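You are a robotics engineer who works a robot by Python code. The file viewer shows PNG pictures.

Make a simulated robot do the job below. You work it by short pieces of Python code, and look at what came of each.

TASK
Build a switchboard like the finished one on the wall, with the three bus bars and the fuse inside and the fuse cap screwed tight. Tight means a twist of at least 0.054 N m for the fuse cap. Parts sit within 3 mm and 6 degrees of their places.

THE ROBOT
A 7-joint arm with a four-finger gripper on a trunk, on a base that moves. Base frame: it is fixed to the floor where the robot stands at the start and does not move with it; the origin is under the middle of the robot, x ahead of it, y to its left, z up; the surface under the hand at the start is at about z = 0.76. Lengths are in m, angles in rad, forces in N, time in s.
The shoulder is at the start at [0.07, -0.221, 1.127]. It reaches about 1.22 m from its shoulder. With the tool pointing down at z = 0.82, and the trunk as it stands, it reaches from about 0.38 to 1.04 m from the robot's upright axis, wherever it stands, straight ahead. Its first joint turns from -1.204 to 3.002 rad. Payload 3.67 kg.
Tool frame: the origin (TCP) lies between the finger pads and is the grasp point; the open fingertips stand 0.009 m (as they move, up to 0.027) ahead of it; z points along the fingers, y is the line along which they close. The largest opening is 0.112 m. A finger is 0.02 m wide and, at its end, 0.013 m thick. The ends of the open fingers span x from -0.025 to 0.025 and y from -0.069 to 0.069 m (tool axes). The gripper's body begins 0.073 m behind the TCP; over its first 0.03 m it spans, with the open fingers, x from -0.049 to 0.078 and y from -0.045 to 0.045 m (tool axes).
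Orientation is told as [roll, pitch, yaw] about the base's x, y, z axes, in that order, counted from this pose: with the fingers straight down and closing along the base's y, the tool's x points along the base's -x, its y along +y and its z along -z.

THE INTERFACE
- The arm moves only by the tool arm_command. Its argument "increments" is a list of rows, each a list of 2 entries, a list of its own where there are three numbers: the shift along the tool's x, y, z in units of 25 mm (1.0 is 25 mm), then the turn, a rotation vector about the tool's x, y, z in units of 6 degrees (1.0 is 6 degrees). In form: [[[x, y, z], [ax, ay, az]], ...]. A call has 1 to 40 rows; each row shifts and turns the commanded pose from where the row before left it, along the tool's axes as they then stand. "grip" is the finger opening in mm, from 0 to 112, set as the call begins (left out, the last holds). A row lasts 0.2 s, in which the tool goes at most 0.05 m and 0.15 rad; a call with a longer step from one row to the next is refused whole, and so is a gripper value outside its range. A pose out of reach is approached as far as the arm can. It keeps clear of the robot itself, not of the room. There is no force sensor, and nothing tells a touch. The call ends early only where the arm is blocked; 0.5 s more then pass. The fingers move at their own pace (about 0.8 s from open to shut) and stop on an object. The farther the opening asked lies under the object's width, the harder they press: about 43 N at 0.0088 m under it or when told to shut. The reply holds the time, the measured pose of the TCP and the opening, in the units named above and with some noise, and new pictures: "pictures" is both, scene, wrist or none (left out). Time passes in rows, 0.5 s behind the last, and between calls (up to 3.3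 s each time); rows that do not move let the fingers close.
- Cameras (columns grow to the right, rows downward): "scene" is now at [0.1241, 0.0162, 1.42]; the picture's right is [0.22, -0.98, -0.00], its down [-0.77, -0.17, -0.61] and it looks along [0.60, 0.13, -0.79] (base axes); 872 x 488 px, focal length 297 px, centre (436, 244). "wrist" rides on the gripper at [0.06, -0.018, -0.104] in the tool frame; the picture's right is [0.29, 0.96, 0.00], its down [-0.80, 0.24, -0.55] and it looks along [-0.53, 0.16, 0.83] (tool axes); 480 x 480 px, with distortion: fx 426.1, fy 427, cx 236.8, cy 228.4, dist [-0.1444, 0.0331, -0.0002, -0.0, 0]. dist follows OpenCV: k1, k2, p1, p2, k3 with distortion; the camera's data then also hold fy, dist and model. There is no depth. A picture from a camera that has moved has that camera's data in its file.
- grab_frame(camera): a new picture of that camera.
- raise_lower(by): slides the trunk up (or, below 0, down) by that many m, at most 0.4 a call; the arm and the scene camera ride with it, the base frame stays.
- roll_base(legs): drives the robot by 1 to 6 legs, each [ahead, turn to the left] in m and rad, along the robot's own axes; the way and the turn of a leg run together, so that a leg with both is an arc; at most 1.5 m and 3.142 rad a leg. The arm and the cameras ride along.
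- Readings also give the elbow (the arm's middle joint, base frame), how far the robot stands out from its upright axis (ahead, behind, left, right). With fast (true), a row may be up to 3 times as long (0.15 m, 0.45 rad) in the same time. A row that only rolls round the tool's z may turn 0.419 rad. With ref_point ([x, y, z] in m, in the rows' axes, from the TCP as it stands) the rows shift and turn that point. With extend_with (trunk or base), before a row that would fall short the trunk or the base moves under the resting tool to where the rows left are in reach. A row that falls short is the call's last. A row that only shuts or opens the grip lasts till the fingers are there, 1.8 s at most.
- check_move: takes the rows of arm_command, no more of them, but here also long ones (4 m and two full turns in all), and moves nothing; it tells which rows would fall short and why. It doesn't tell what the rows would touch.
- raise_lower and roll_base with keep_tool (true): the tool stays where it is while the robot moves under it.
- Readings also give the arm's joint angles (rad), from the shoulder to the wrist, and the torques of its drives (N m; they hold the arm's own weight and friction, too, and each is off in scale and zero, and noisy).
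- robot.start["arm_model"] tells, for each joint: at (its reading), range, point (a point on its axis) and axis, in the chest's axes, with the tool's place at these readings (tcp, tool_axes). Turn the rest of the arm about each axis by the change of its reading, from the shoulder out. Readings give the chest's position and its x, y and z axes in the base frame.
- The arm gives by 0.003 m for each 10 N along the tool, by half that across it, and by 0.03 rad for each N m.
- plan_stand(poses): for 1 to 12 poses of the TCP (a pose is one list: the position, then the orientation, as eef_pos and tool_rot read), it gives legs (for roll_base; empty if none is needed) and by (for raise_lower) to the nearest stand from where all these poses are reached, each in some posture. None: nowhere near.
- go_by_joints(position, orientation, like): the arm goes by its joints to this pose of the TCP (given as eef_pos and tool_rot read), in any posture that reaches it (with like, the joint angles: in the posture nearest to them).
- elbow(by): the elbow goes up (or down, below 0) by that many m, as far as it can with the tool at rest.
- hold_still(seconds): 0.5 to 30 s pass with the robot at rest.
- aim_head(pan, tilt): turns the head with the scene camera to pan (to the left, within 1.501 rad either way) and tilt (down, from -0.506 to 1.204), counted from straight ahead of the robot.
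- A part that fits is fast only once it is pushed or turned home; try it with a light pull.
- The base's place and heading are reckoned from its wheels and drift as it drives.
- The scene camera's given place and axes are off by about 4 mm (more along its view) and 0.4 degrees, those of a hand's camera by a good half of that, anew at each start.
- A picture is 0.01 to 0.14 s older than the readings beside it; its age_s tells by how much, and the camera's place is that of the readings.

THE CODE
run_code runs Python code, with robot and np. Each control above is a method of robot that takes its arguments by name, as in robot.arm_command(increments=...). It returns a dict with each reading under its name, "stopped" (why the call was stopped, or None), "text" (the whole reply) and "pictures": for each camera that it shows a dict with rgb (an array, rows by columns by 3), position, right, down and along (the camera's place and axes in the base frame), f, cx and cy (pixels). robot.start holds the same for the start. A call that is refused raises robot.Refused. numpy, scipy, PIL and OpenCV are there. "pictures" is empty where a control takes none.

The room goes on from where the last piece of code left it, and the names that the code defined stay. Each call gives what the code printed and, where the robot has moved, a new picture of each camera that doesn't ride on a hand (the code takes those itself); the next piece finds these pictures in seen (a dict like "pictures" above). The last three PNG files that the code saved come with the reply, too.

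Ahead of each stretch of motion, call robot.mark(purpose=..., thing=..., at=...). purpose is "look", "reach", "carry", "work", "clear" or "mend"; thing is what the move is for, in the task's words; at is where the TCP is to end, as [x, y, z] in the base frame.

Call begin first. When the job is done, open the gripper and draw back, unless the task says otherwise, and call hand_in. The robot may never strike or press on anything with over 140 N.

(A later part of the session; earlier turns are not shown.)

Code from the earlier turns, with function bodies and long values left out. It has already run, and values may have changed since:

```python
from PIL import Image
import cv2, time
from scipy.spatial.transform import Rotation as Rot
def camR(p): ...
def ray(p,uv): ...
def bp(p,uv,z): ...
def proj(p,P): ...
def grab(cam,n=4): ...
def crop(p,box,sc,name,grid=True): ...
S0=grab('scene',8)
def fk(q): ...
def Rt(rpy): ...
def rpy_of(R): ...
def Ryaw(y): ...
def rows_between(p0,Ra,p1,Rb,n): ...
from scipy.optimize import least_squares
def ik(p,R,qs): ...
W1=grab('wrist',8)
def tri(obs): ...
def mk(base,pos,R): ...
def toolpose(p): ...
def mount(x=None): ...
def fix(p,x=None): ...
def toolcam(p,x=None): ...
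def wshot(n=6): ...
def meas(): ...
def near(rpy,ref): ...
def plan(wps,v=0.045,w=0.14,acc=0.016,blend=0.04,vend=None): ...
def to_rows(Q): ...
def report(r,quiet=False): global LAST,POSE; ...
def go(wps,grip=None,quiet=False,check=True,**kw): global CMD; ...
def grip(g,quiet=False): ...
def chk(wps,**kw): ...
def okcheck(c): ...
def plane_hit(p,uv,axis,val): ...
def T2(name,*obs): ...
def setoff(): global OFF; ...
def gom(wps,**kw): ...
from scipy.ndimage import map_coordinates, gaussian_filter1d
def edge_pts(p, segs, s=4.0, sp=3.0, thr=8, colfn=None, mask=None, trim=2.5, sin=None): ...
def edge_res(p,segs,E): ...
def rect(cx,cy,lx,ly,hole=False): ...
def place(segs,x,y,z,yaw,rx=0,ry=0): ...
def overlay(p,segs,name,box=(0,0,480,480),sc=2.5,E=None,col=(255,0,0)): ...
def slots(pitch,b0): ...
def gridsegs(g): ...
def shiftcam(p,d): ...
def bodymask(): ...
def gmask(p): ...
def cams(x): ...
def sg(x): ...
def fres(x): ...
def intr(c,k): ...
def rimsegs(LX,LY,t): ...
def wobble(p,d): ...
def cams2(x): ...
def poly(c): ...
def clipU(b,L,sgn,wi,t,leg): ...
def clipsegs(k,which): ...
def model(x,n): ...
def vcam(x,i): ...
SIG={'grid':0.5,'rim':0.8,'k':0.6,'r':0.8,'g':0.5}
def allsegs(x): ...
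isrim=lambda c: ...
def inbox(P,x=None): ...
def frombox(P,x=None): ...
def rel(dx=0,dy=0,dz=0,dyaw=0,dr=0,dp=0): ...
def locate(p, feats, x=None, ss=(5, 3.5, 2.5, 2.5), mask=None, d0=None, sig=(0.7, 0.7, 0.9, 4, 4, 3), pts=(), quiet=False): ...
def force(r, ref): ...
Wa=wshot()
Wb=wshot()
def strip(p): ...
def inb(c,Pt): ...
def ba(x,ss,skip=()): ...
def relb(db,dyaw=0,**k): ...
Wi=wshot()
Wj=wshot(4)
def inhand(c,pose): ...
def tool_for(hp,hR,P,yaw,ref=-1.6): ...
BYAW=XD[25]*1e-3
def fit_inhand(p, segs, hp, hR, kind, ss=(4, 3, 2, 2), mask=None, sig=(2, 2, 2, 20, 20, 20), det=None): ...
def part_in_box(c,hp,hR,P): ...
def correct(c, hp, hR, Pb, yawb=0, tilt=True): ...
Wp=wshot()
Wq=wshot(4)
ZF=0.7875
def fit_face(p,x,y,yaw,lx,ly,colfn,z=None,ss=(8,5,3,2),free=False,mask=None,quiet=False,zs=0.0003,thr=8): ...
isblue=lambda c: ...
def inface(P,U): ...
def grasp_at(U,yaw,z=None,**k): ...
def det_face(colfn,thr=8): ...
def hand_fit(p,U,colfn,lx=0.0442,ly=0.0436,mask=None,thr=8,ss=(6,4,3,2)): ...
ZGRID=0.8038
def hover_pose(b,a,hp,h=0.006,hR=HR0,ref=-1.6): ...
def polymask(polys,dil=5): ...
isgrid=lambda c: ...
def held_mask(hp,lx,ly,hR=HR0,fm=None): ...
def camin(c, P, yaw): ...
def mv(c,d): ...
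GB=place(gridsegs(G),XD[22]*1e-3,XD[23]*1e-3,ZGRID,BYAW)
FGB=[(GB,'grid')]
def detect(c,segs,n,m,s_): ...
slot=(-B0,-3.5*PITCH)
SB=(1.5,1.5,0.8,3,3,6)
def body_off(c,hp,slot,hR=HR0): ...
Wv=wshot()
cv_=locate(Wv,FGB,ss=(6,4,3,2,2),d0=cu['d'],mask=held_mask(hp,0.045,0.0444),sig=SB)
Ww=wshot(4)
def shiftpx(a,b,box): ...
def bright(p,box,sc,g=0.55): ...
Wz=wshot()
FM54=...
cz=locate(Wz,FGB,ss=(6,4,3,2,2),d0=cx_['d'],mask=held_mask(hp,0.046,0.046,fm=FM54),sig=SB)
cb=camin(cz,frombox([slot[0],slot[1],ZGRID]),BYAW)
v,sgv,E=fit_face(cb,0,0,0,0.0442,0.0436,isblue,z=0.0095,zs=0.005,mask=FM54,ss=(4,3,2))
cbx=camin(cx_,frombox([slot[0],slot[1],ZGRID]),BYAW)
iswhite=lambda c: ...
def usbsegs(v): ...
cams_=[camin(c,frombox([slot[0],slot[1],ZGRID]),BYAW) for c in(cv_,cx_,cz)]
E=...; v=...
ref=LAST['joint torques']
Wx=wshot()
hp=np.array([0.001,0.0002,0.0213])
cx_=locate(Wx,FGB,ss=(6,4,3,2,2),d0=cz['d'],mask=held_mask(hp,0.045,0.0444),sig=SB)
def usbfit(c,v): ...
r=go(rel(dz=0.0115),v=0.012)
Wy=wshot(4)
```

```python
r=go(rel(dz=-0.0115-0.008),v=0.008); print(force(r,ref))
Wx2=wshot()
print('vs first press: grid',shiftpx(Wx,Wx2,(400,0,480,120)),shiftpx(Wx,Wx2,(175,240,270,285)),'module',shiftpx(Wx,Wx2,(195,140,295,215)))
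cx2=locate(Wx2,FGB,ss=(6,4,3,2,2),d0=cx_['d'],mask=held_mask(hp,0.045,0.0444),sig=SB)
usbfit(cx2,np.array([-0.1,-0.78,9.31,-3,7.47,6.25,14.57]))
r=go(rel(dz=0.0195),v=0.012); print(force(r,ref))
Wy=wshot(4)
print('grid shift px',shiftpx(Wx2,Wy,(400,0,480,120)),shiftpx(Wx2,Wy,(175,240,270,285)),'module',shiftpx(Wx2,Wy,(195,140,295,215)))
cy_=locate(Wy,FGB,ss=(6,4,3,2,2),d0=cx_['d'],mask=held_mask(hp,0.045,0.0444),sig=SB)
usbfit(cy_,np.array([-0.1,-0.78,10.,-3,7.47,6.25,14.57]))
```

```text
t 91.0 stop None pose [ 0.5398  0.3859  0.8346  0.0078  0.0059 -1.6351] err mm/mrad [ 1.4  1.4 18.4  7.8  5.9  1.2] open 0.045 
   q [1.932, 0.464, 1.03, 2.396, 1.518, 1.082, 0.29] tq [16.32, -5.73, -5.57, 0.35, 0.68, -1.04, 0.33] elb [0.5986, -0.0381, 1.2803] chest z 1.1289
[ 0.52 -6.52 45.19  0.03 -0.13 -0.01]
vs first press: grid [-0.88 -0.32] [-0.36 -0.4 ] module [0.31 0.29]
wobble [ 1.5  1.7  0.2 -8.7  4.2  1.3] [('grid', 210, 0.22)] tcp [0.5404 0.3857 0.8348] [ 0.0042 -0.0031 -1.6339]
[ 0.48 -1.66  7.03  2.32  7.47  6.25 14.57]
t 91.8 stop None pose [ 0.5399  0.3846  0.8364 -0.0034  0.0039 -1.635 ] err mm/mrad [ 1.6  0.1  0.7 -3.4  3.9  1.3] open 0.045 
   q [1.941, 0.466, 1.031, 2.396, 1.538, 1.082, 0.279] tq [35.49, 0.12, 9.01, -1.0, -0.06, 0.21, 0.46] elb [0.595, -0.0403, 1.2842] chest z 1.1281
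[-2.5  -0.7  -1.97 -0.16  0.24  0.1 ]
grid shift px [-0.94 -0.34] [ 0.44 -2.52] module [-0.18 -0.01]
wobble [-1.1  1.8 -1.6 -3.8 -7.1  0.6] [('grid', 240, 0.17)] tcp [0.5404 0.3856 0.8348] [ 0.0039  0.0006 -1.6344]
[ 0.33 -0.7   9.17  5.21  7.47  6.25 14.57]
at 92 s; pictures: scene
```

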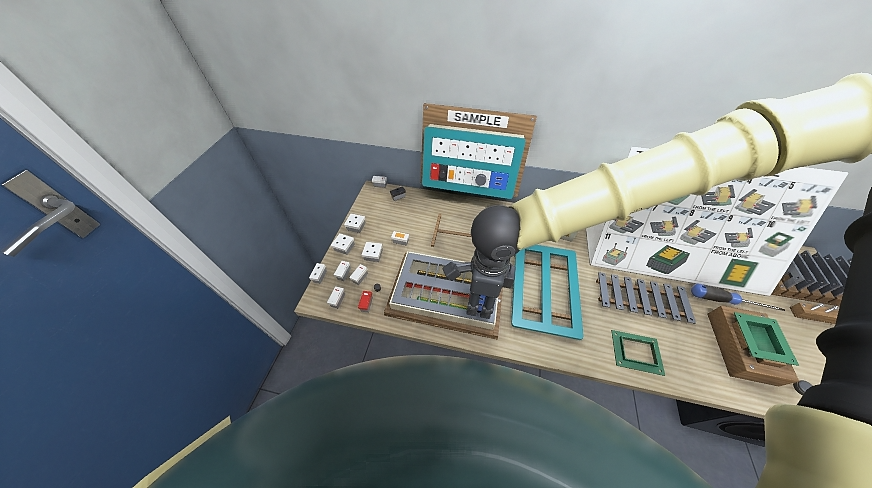

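```python
def edge_shift(ca,pb,segs,mask):
    cb=dict(ca); cb['rgb']=pb['rgb']; Ea=detect(ca,segs,'grid',mask,2.5); Eb=detect(cb,segs,'grid',mask,4)
    ra,rb=edge_res(ca,segs,Ea),edge_res(cb,segs,Eb)
    return {int(k):round(float(np.median(rb[Eb[:,0]==k])-np.median(ra[Ea[:,0]==k])),2) for k in np.unique(Ea[:,0]) if (Ea[:,0]==k).sum()>4 and (Eb[:,0]==k).sum()>4}
mk_=held_mask(hp,0.045,0.0444)
print('loose case',edge_shift(cv_,Ww,GB,mk_)); print('now',edge_shift(cx2,Wy,GB,mk_)); print('two presses',edge_shift(cx_,Wx2,GB,mk_))
Image.fromarray(np.vstack([bright(p,(135,200,305,285),8,1) for p in(Wx2,Wy)])).save('b.png')
Image.fromarray(np.vstack([bright(p,(140,55,385,150),6) for p in(Wx2,Wy)])).save('a.png')
```

```text
loose case {3: 0.5, 14: 0.54, 18: -0.79, 20: 0.8, 21: -3.48, 25: -3.48, 49: -2.78, 51: 0.52}
now {0: -0.23, 3: 0.09, 14: 0.19, 18: -0.29, 19: 0.29, 20: 0.08, 21: -0.37, 23: 0.27, 49: -0.28, 51: 0.15}
two presses {0: -0.12, 3: -0.32, 14: 0.12, 18: 0.05, 19: -0.03, 20: -0.06, 21: -0.52, 23: 0.0, 49: 0.2, 51: -0.15}
at 92 s; pictures: b.png, a.png
```

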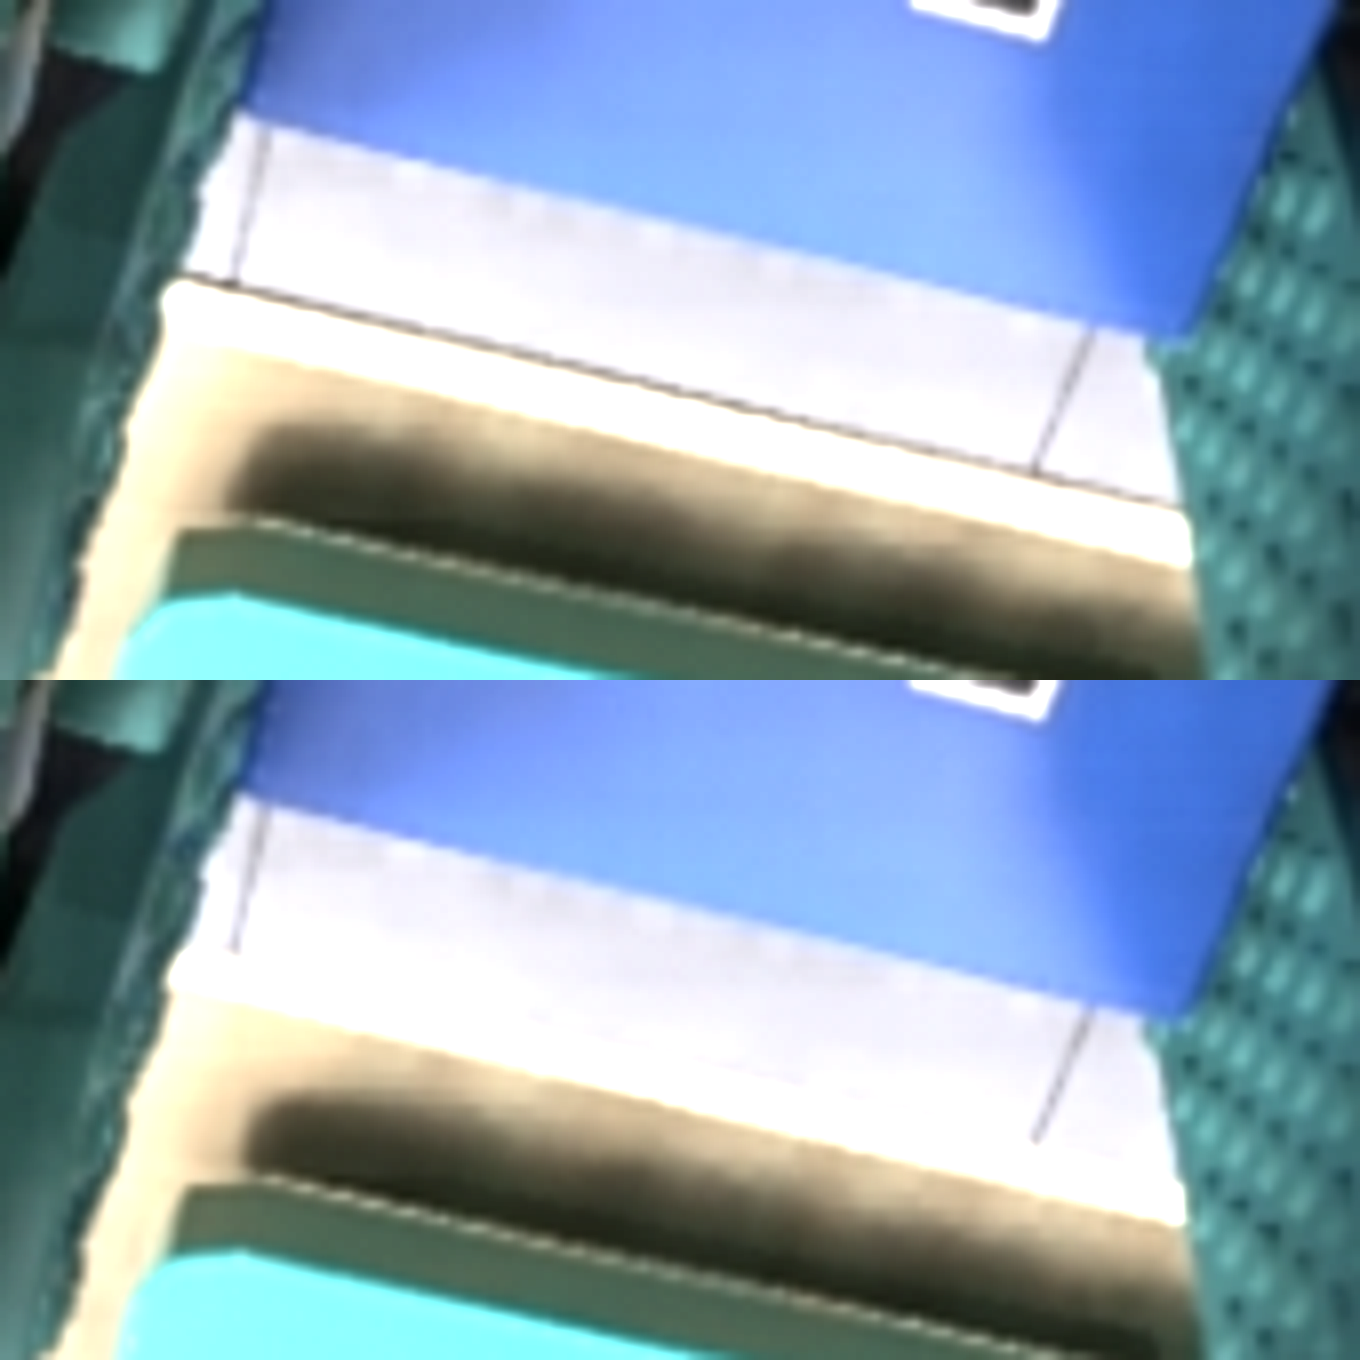

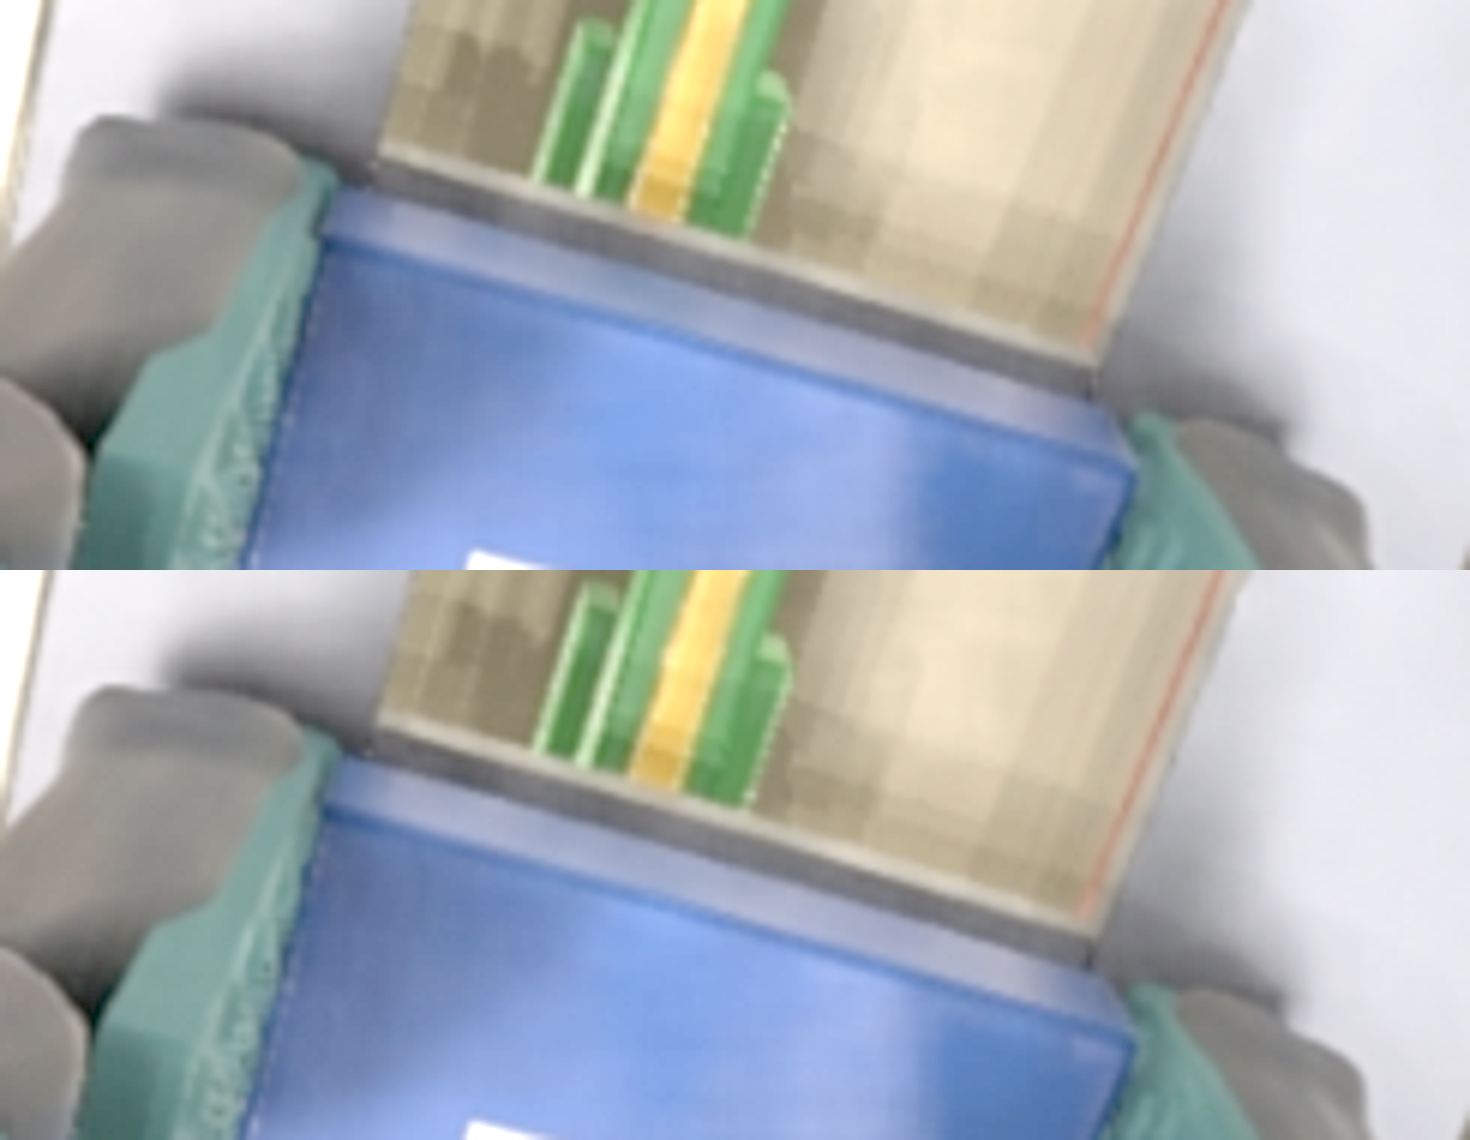

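```python
def prof(p,a,b,n=None):
    a,b=np.array(a,float),np.array(b,float); L=np.linalg.norm(b-a); t=np.arange(0,L,1.0); d=(b-a)/L; nn=np.array([-d[1],d[0]])
    return np.mean([map_coordinates(p['rgb'][...,0].astype(float),(a+t[:,None]*d+k*nn).T[::-1],order=1) for k in range(-6,7)],0).round().astype(int)
for nm,p in(('pressed',Wx2),('pulled',Wy)):
    print(nm,'right end',prof(p,(218,238),(213,262)))
for nm,p in(('pressed',Wx2),('pulled',Wy)):
    print(nm,'near side',prof(p,(166,28),(136,22)))
print('clip',shiftpx(Wx2,Wy,(225,50,280,85)),'black bar',shiftpx(Wx2,Wy,(420,100,450,140)),'cover',shiftpx(Wx2,Wy,(140,275,200,345)))
Image.fromarray(np.hstack([p['rgb'] for p in(Wx2,Wy)])).resize((1920,960),Image.BICUBIC).save('a.png')
crop(grab('scene',2),(385,240,510,340),10,'b.png')
```

```text
pressed right end [153 155 156 158 159 160 162 164 164 145 126 198 248 253 252 252 234 177 139 132 129 123 111  97  82]
pulled right end [153 155 156 157 158 159 161 161 165 192 237 250 251 241 184 142 135 133 127 119 108  96  81  67  57]
pressed near side [157 157 158 158 158 159 159 159 159 160 159 140  99  80 132 210 236 236 237 237 238 238 239 226 176 139 134 133 131 129 127]
pulled near side [155 155 155 155 156 156 156 157 157 158 158 144 103 107 178 220 226 228 230 231 233 235 226 178 139 133 132 130 128 127 126]
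clip [ 0.2  -0.59] black bar [-0.85 -0.79] cover [ 0.8  -2.54]
at 92 s; pictures: a.png, b.png
```

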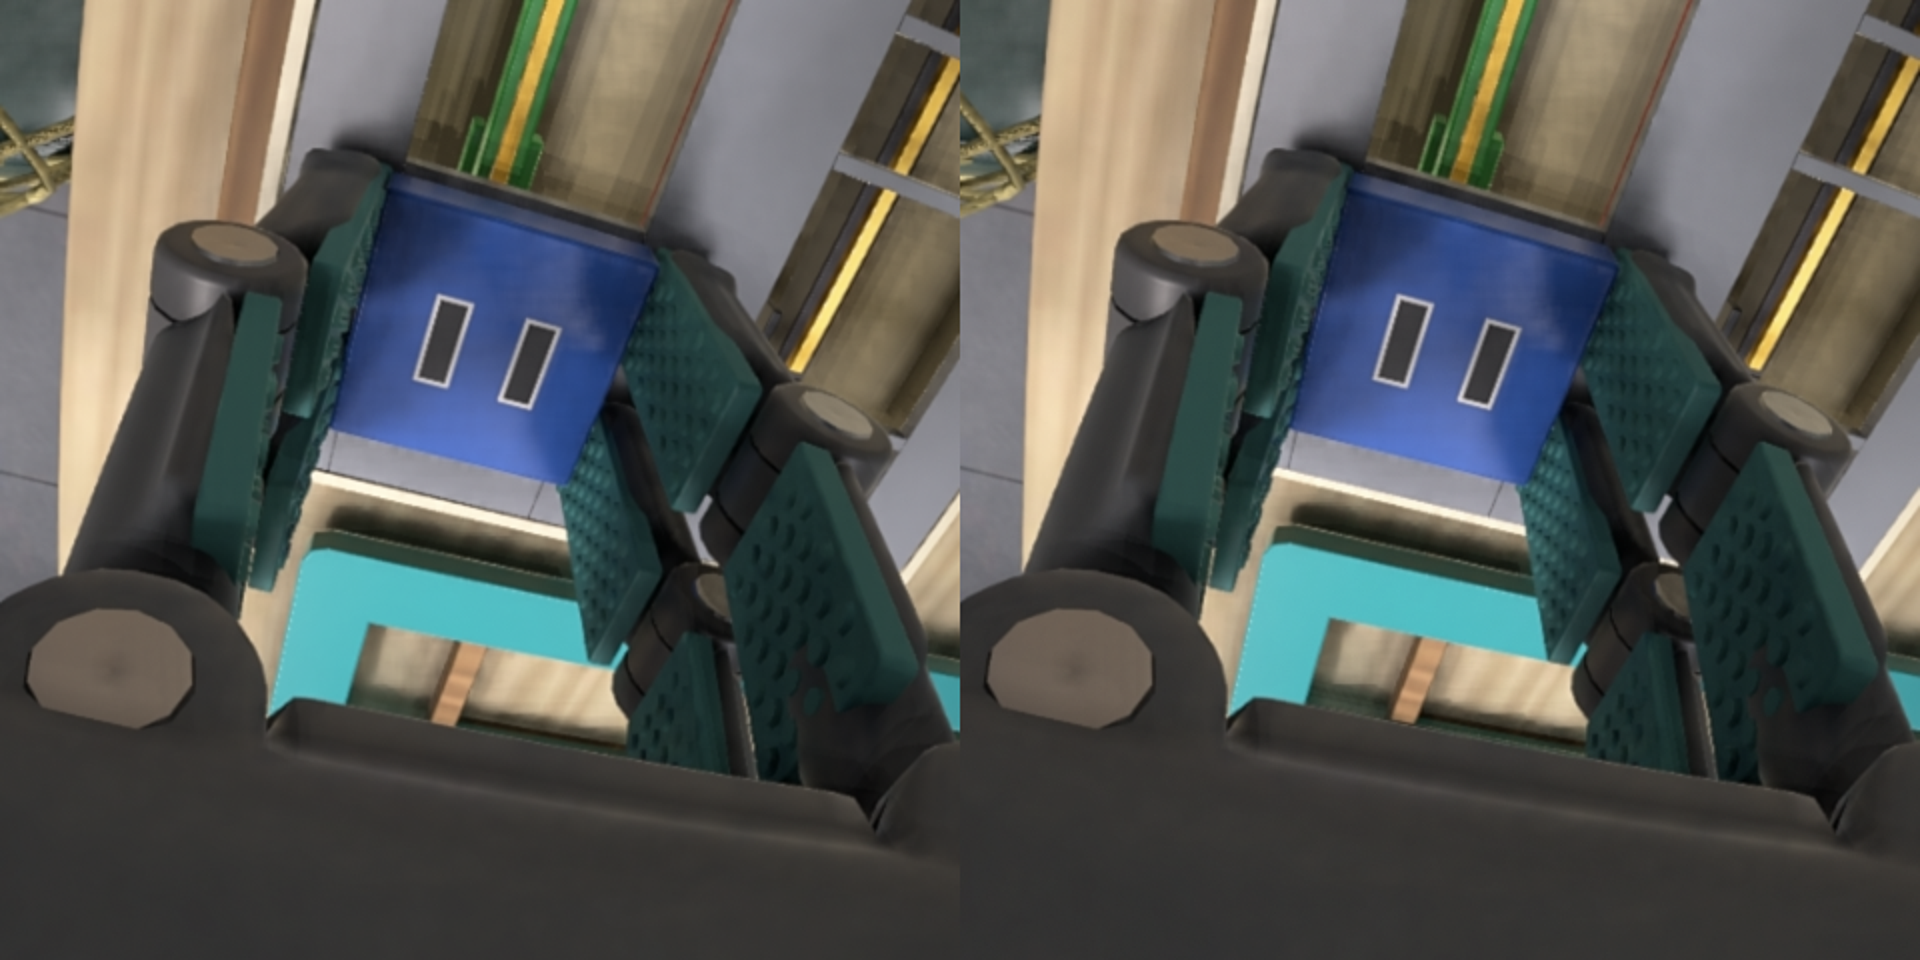

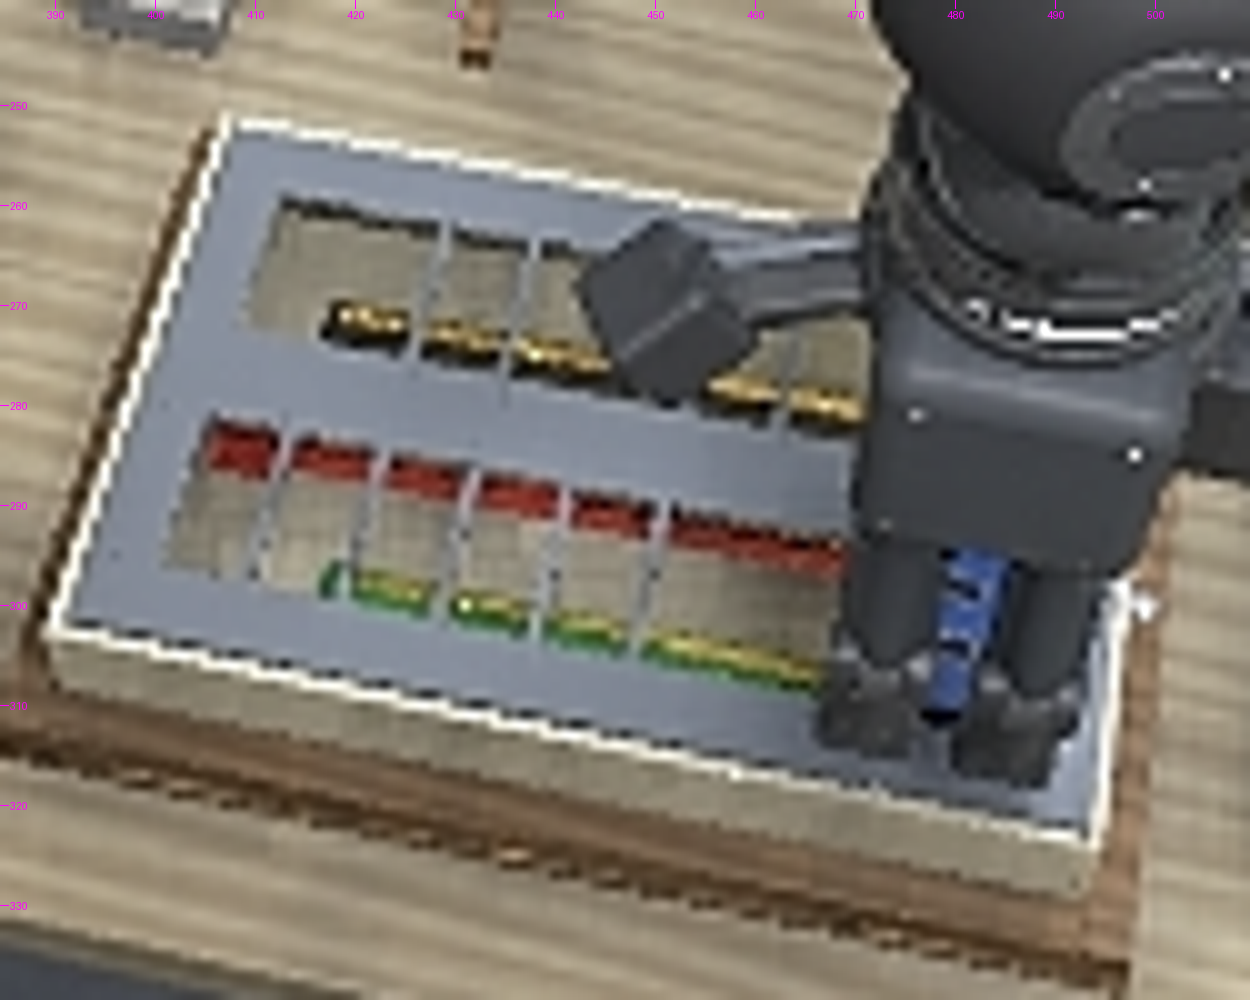

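```python
print('grid test: bench L',shiftpx(Wp,Wq,(0,0,40,60)),'bench R',shiftpx(Wp,Wq,(445,170,480,300)),'black clip',shiftpx(Wp,Wq,(322,32,380,80)))
for nm,p in(('pressed',Wp),('pulled',Wq)): print(nm,prof(p,(60,60),(25,51)))
for nm,p in(('pressed',Wp),('pulled',Wq)): print(nm,prof(p,(440,100),(472,110)))
print('green bar test: bench',shiftpx(Wi,Wj,(0,20,60,200)))
for nm,p in(('pressed',Wi),('pulled',Wj)): print(nm,prof(p,(140,60),(75,50)))
Image.fromarray(np.hstack([p['rgb'] for p in(Wp,Wq)])).resize((1920,960),Image.BICUBIC).save('a.png')
for nm,p in(('Wv',Wv),('Ww',Ww),('Wx',Wx),('Wz',Wz)): print(nm,prof(p,(218,238),(213,262)))
```

```text
grid test: bench L [0.04 3.21] bench R [-1.86 -0.98] black clip [-0.03  0.02]
pressed [154 154 146  99  72 137 215 240 241 241 241 243 241 205 147 134 139 140 149 165 167 166 164 163 162 160 159 159 160 162 163 164 165 167 170 173 177]
pulled [157 158 150 103  73 138 216 241 242 242 242 243 243 212 155 141 144 150 167 172 170 168 167 166 164 162 161 162 164 166 166 167 169 172 175 179 183]
pressed [122 122 123 123 123 123 124 124 124 125 126 125 118 139 191 213 215 215 216 208 184 174 177 180 181 182 183 185 186 187 189 189 189 189]
pulled [125 125 125 125 126 126 126 127 127 127 128 127 122 148 200 218 219 219 220 211 190 183 185 187 187 188 189 191 192 193 193 193 192 191]
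green bar test: bench [5.19 1.58]
pressed [143 145 146 147 146 151 191 234 244 245 246 246 246 247 247 248 249 240 198 154 143 145 144 142 140 137 134 132 131 131 132 133 136 139 142 145 149
 152 154 156 158 158 160 169 172 175 178 178 178 178 178 179 179 178 176 175 175 175 174 174 173 172 171 171 171 171]
pulled [140 142 143 143 141 151 195 232 238 239 240 240 240 240 241 242 243 230 183 138 127 128 126 124 124 123 123 123 125 128 132 135 138 140 142 144 146
 147 158 172 174 175 175 174 174 175 174 173 172 171 171 171 170 169 168 168 167 166 166 166 166 167 168 169 171 174]
Wv [146 148 149 149 150 150 151 152 153 153 155 154 123  98 177 244 252 252 251 227 166 121 112 110 104]
Ww [145 146 147 148 149 150 152 154 139 100 141 224 249 250 250 243 197 142 124 122 118 107  93  78  67]
Wx [156 158 159 160 161 162 163 165 163 131  96 167 243 255 254 254 247 199 147 134 132 125 114 100  86]
Wz [147 149 150 151 151 152 154 155 156 157 157 159 140 100 155 237 251 251 251 238 183 130 115 113 108]
at 92 s; pictures: a.png
```

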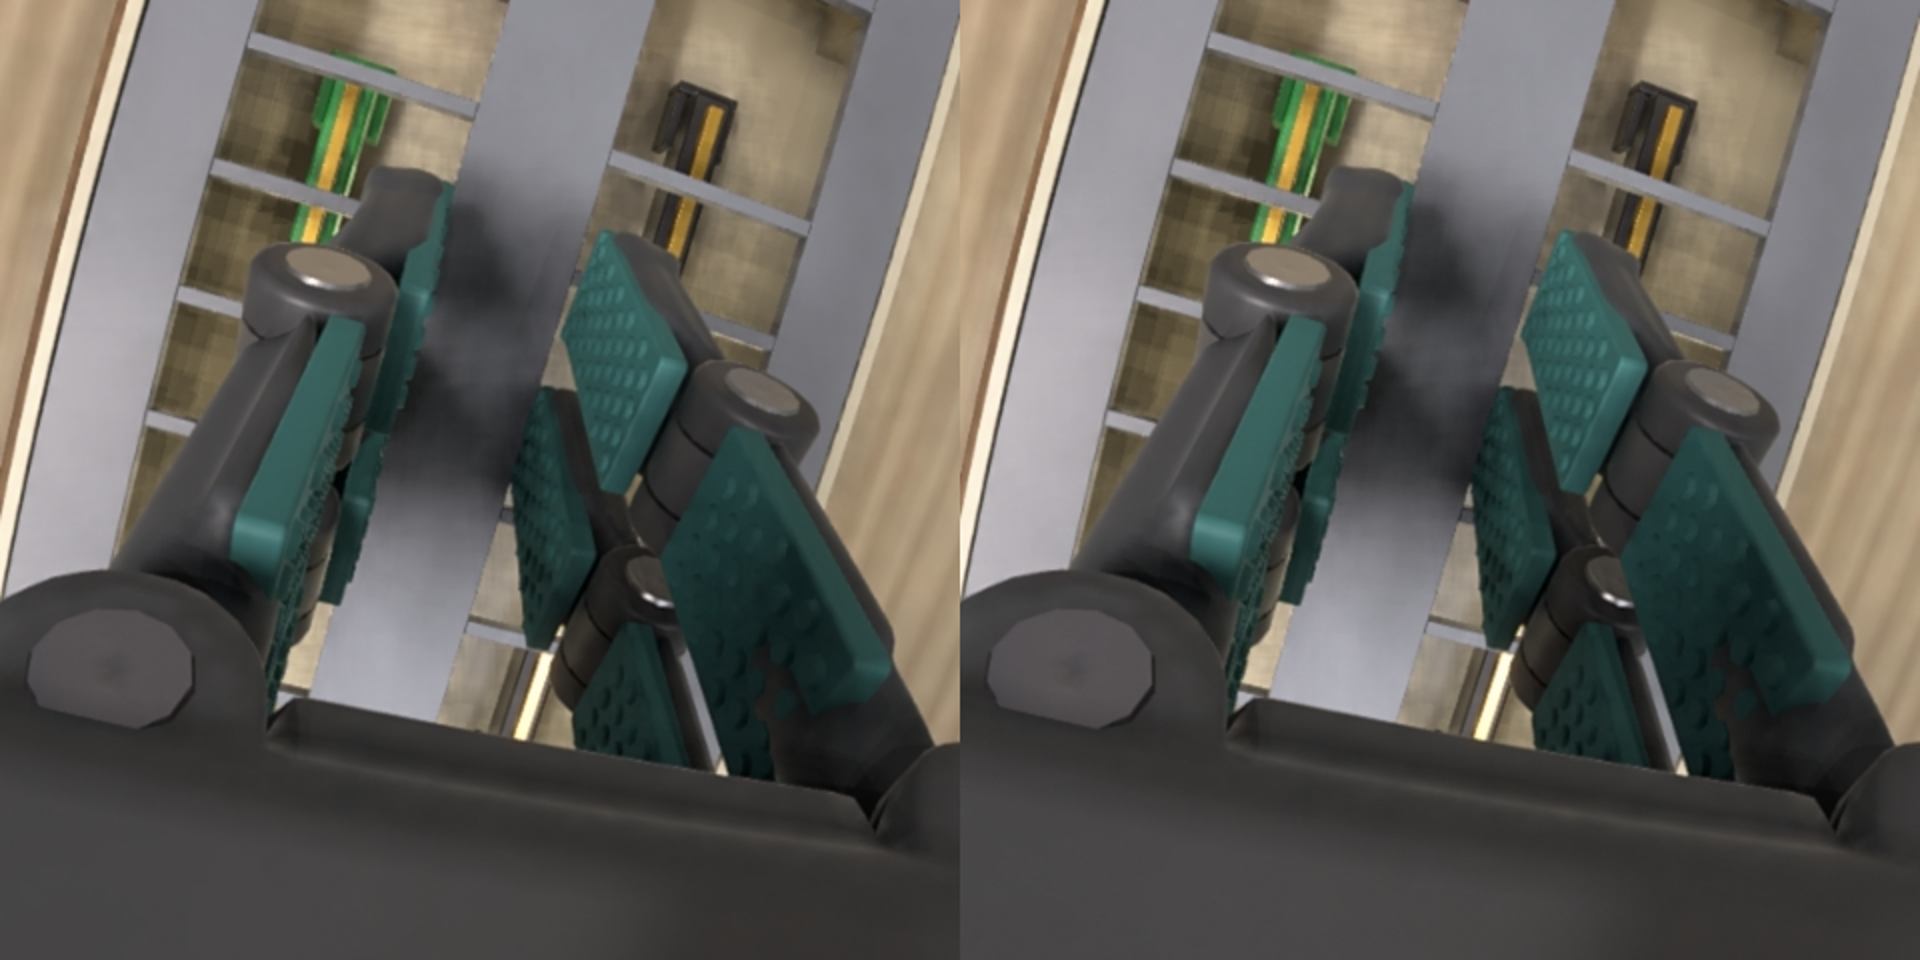

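```python
def line_shift(pa,pb,a,b,s=5):
    # shift of the strongest edge across the line a-b, px, along its normal
    a,b=np.array(a,float),np.array(b,float); d=(b-a)/np.linalg.norm(b-a); n=np.array([-d[1],d[0]]); ts=np.arange(-s,s,0.1); out=[]
    for p in(pa,pb):
        pr=np.mean([np.stack([map_coordinates(p['rgb'][...,c].astype(float),(a+u*(b-a)+ts[:,None]*n).T[::-1],order=1) for c in range(3)],1) for u in np.linspace(0,1,15)],0)
        g=np.linalg.norm(gaussian_filter1d(pr,6,axis=0,order=1,mode='nearest'),axis=1); out.append(ts[np.argmax(g)])
    return (a+b)/2+out[0]*n,n,out[1]-out[0]
print('floor',shiftpx(Wx2,Wy,(0,45,30,110)))
obs={'static':[((40,10),(37,70),0.76),((31,150),(29,250),0.76),((131,10),(113,100),0.78),((165,275),(280,299),0.777),((186,312),(285,334),0.777),((154,283),(142,345),0.777),((183,316),(176,347),0.777)],
'box':[((152,5),(134,95),0.8038),((160,245),(280,269),0.8038),((456,293),(478,260),0.8038),((265,3),(247,70),0.7825),((273,3),(256,70),0.7825),((428,110),(397,178),0.7825),((436,112),(404,182),0.7825),((236,59),(240,60),0.775),((265,69),(269,70),0.775)]}
c0=fix(Wx2)
for nm,L in obs.items():
    D=[]
    for a,b,z in L:
        uv,n,sh=line_shift(Wx2,Wy,a,b,4); D.append((bp(c0,uv,z),uv,n,sh)); print(nm,a,uv.round(1),n.round(2),round(sh,2))
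    def f(d):
        Rw=Rot.from_rotvec(d[3:]*1e-3).as_matrix(); c=mk(c0,Rw@(c0['position']-c0['t'])+c0['t']+d[:3]*1e-3,Rw@camR(c0))
        return np.r_[[((proj(c,P)-uv)@n-sh)/0.15 for P,uv,n,sh in D],d/[1,1,3,10,10,10]]
    o=least_squares(f,np.zeros(6)); print(nm,'hand moved by',o.x.round(2),'res',o.fun[:-6].round(1),'sd',np.sqrt(np.diag(np.linalg.inv(o.jac.T@o.jac))).round(2))
```

```text
floor [ 4.54 -1.33]
static (40, 10) [38.6 40. ] [-1.   -0.05] -2.9
static (31, 150) [ 30. 200.] [-1.   -0.02] -2.6
static (131, 10) [121.3  54.9] [-0.98 -0.2 ] 2.3
static (165, 275) [222.5 286.8] [-0.2   0.98] -2.5
static (186, 312) [235.9 321.1] [-0.22  0.98] -1.3
static (154, 283) [144.8 313.4] [-0.98 -0.19] 0.0
static (183, 316) [177.8 331.1] [-0.98 -0.22] 0.4
static hand moved by [  2.93  -1.85   3.21  23.11  24.88 -11.84] res [ 1.3 -0.8 -1.1  0.9 -0.9  1.8 -1.1] sd [0.12 0.41 1.16 6.77 4.51 2.21]
box (152, 5) [146.3  50.7] [-0.98 -0.2 ] 6.8
box (160, 245) [220.3 255.7] [-0.2   0.98] -1.7
box (456, 293) [464.8 275. ] [0.83 0.55] 5.7
box (265, 3) [259.2  37.4] [-0.97 -0.26] 0.0
box (273, 3) [262.   35.9] [-0.97 -0.25] 0.0
box (428, 110) [415.  145.2] [-0.91 -0.41] 0.8
box (436, 112) [421.5 147.7] [-0.91 -0.42] 1.1
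box (236, 59) [238.4  57.9] [-0.24  0.97] -1.2
box (265, 69) [267.7  66.7] [-0.24  0.97] 2.6
box hand moved by [ 10.4   -4.82   0.27 104.73 117.59  94.11] res [-8.8  4.3 -5.7  7.4  6.6 -2.6 -7.9 -0.2 -3.3] sd [0.27 0.21 0.16 3.84 3.07 3.38]
at 92 s; pictures: none, as the robot has not moved
```

```python
def line_shift(pa,pb,a,b,s=3,rng=5):
    a,b=np.array(a,float),np.array(b,float); d=(b-a)/np.linalg.norm(b-a); n=np.array([-d[1],d[0]]); ts=np.arange(-s-rng,s+rng,0.1); G_=[]
    for p in(pa,pb):
        pr=np.mean([np.stack([map_coordinates(p['rgb'][...,c].astype(float),(a+u*(b-a)+ts[:,None]*n).T[::-1],order=1) for c in range(3)],1) for u in np.linspace(0,1,15)],0)
        G_.append(gaussian_filter1d(pr,5,axis=0,order=1,mode='nearest'))
    R_=int(rng*10); T=G_[0][R_:-R_]
    cc_=[(T*G_[1][R_+k:len(ts)-R_+k]).sum() for k in range(-R_,R_)]
    return (a+b)/2,n,(np.argmax(cc_)-R_)/10
obs={'static':[((40,10),(37,70),0.76),((31,150),(29,250),0.76),((126,10),(110,100),0.78),((165,275),(280,299),0.777),((186,312),(285,334),0.777),((151,283),(140,340),0.777),((181,316),(175,345),0.777)],
'box':[((146,5),(130,95),0.8038),((160,244),(280,268),0.8038),((459,294),(479,264),0.8038),((265,3),(247,70),0.7825),((273,3),(256,70),0.7825),((428,110),(397,178),0.7825),((436,112),(404,182),0.7825),((236,57),(240,58),0.775),((265,67),(269,68),0.775)]}
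for nm,L in obs.items():
    D=[]
    for a,b,z in L:
        uv,n,sh=line_shift(Wx2,Wy,a,b,2.5); D.append((bp(c0,uv,z),uv,n,sh)); print(nm,a,n.round(2),round(sh,2))
    if nm=='static': D+=[(bp(c0,[15,78],0.2),np.array([15,78]),np.array([1,0]),4.54),(bp(c0,[15,78],0.2),np.array([15,78]),np.array([0,1]),-1.33)]
    def f(d):
        Rw=Rot.from_rotvec(d[3:]*1e-3).as_matrix(); c=mk(c0,Rw@(c0['position']-c0['t'])+c0['t']+d[:3]*1e-3,Rw@camR(c0))
        return np.r_[[((proj(c,P)-uv)@n-sh)/0.2 for P,uv,n,sh in D],d/[1,1,3,10,10,3]]
    o=least_squares(f,np.zeros(6),loss='soft_l1'); print(nm,'hand moved by',o.x.round(2),'res',o.fun[:-6].round(1),'sd',np.sqrt(np.diag(np.linalg.inv(o.jac.T@o.jac))).round(2))
```

```text
static (40, 10) [-1.   -0.05] -3.0
static (31, 150) [-1.   -0.02] -2.6
static (126, 10) [-0.98 -0.18] -1.3
static (165, 275) [-0.2   0.98] -2.5
static (186, 312) [-0.22  0.98] -3.0
static (151, 283) [-0.98 -0.19] 0.6
static (181, 316) [-0.98 -0.2 ] 0.3
static hand moved by [ 0.64  0.27  2.12 -2.88  9.98  0.7 ] res [-0.2  0.   0.3 -1.1  1.5 -2.6  0.8 -0.1 -0.1] sd [0.11 0.44 0.35 1.02 0.66 0.93]
box (146, 5) [-0.98 -0.18] -0.9
box (160, 244) [-0.2   0.98] -2.5
box (459, 294) [0.83 0.55] 0.1
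box (265, 3) [-0.97 -0.26] -5.0
box (273, 3) [-0.97 -0.25] 1.4
box (428, 110) [-0.91 -0.41] -0.3
box (436, 112) [-0.91 -0.42] 0.5
box (236, 57) [-0.24  0.97] -1.2
box (265, 67) [-0.24  0.97] -0.8
box hand moved by [ 0.56 -0.13  1.58  1.13 15.29 -0.02] res [-0.1  0.2 -0.1 23.4 -8.3  2.1 -2.1  0.6 -0.9] sd [0.25 0.36 0.25 6.44 3.78 2.84]
at 92 s; pictures: none, as the robot has not moved
```

```python
robot.mark(purpose='mend',thing='grid frame',at=[0.540,0.386,0.834])
r=go(rel(dz=-0.0105),v=0.008); print(force(r,ref))
Wx3=wshot(4); print(prof(Wx3,(218,238),(213,262)))
robot.mark(purpose='clear',thing='USB module',at=[0.54,0.386,0.88])
go(rel(dz=0.0078),v=0.012,quiet=True); grip(56,True)
# regulator from the earlier pictures
Wa=fix(Wa); Wb=fix(Wb)
print(bp(Wa,[[12,209.5],[72.5,182.5],[54.5,263.5]],ZF),bp(Wb,[70.5,253],ZF))
c_=bp(Wa,[[72.5,182.5],[54.5,263.5]],ZF); print(c_.mean(0))
iswh=lambda c:c.min()>150 and c.max()-c.min()<45
Ur,sgr,E=fit_face(Wa,*c_.mean(0)[:2],0.77,0.044,0.044,iswh,ss=(6,4,2),mask=gmask(Wa))
overlay(Wa,sgr,'a.png',box=(0,150,130,290),sc=8,E=E)
S_=grab('scene',4); crop(S_,(465,160,515,195),24,'b.png'); crop(S0,(632,310,680,350),24,'c.png')
```

```text
t 92.5 stop None pose [ 0.5403  0.3845  0.8346  0.007   0.005  -1.6344] err mm/mrad [ 2.  -0.   9.5  7.   5.   1.9] open 0.045 
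   q [1.937, 0.463, 1.026, 2.398, 1.52, 1.08, 0.29] tq [26.61, -2.75, 0.83, -0.99, 0.05, -0.37, 0.51] elb [0.596, -0.0375, 1.2828] chest z 1.1287
[-2.09 -3.08 23.06 -0.17  0.16  0.15]
[158 160 161 162 163 165 167 168 168 157 176 239 255 255 255 253 214 156 137 134 129 120 107  95  82]
[[ 0.4446 -0.4031  0.7875]
 [ 0.4766 -0.3712  0.7875]
 [ 0.4756 -0.4342  0.7875]] [ 0.5064 -0.4021  0.7875]
[ 0.4761 -0.4027  0.7875]
face [ 475.4 -403.2  787.9  776.7   44.    44. ] [ 2 10 20 22] 0.11
at 94 s; pictures: scene, a.png, b.png, c.png
```

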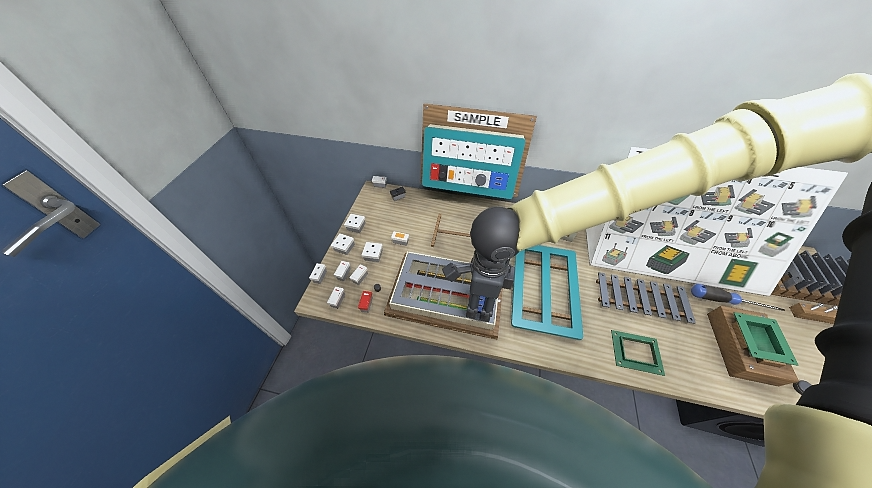

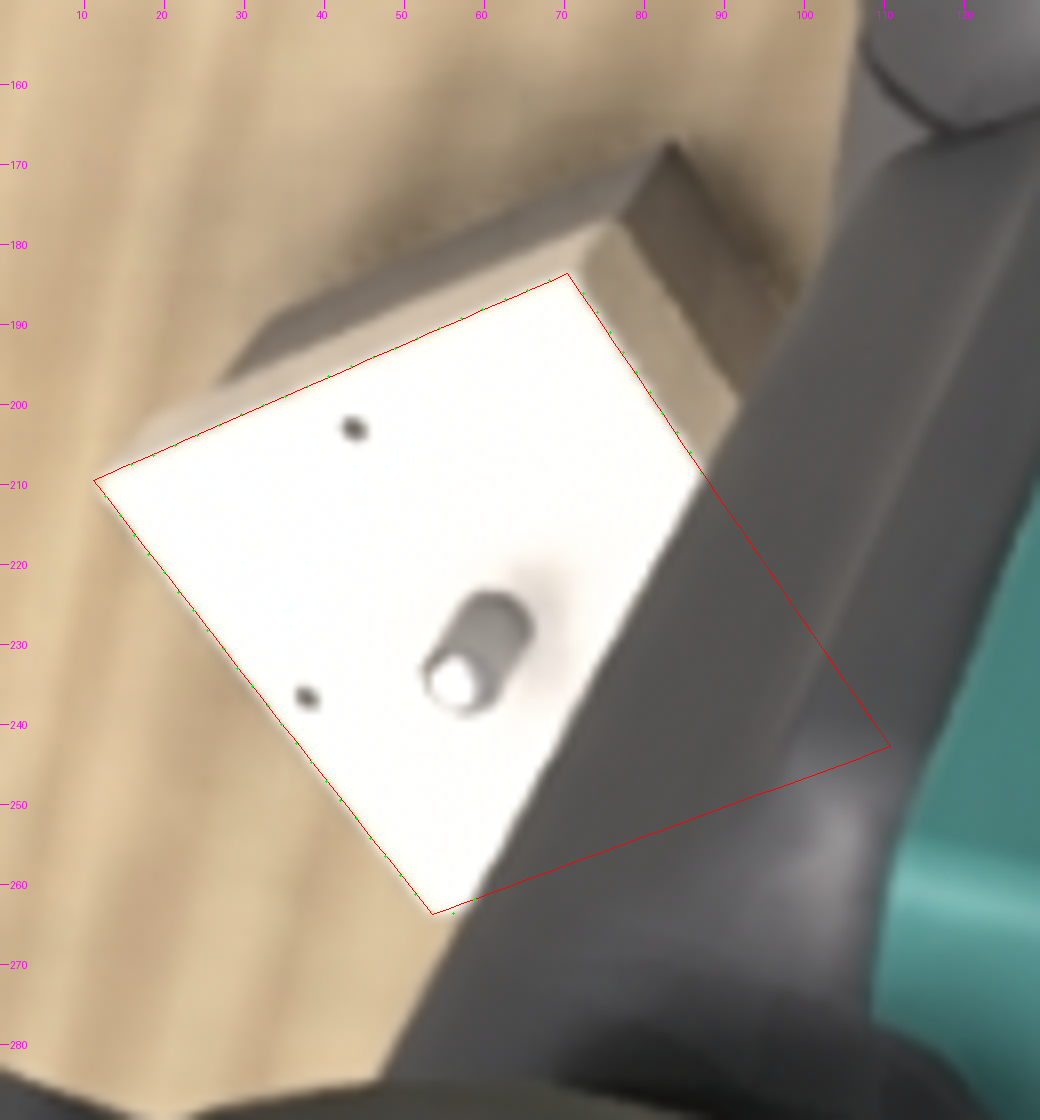

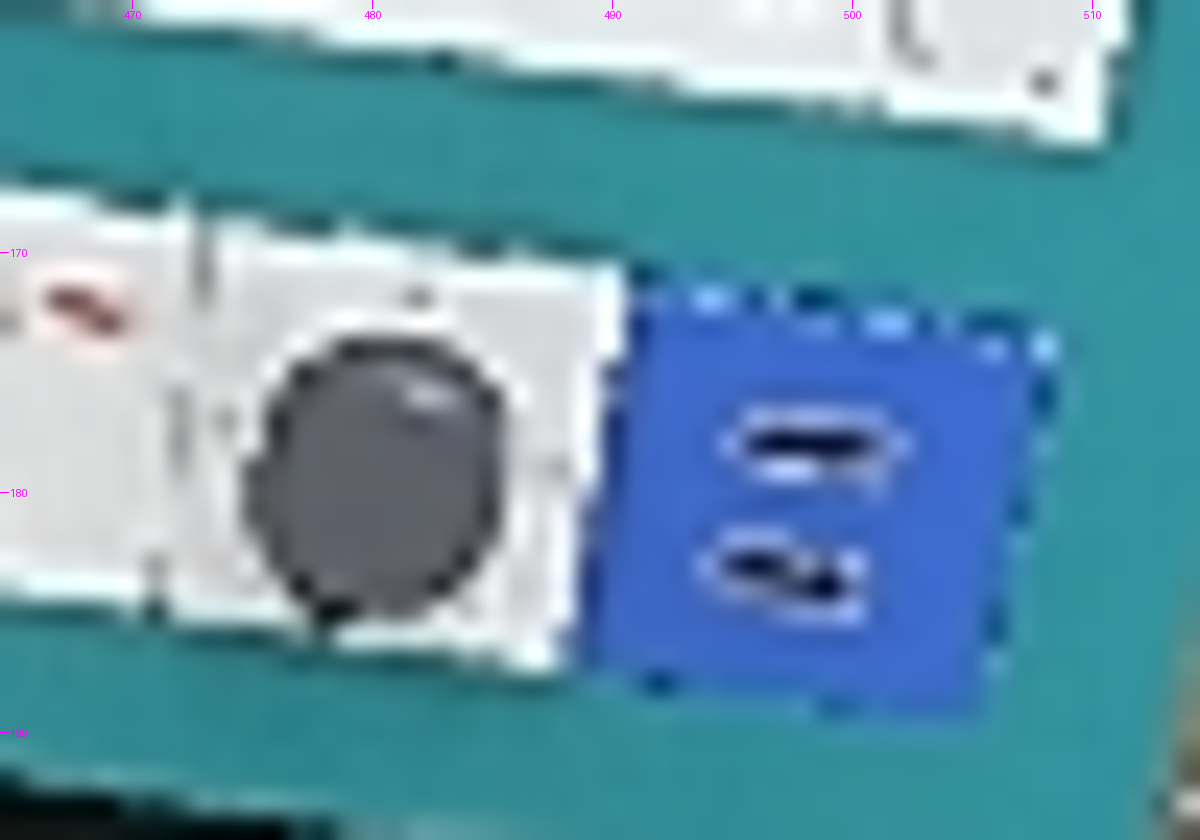

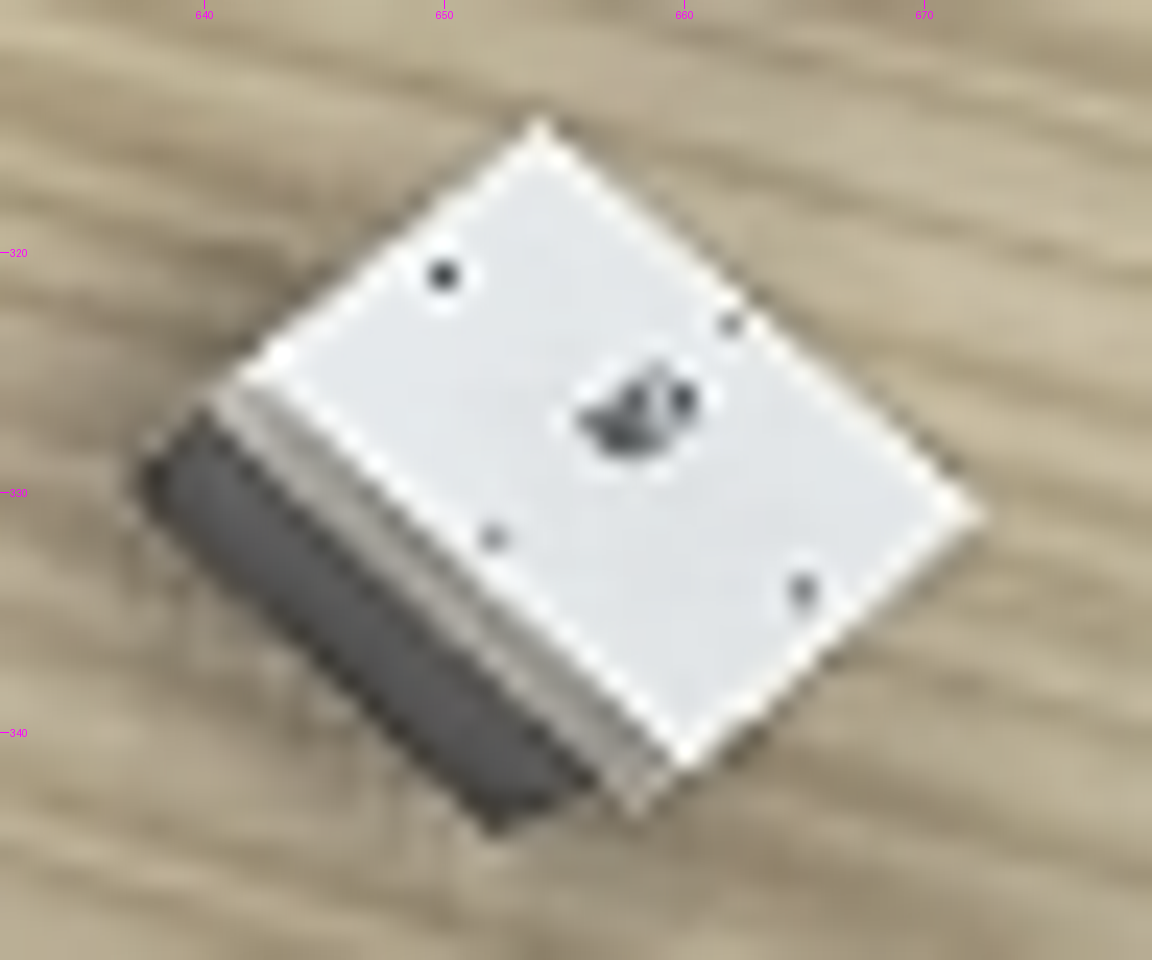

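```python
print([ (n,sg.shape) for sg,n in FGB], SIG)
S=grab('scene',4); crop(S,(0,0,872,488),1.6,'a.png')
w=wshot(4); crop(w,(0,0,480,480),2,'b.png')
crop(fix(W1),(0,0,480,480),2.2,'c.png')
print(S['position'],S['along'])
```

```text
[('grid', (56, 2, 3))] {'grid': 0.5, 'rim': 0.8, 'k': 0.6, 'r': 0.8, 'g': 0.5}
[0.2252 0.4291 1.4217] [ 0.6045  0.0948 -0.7909]
at 94 s; pictures: a.png, b.png, c.png
```

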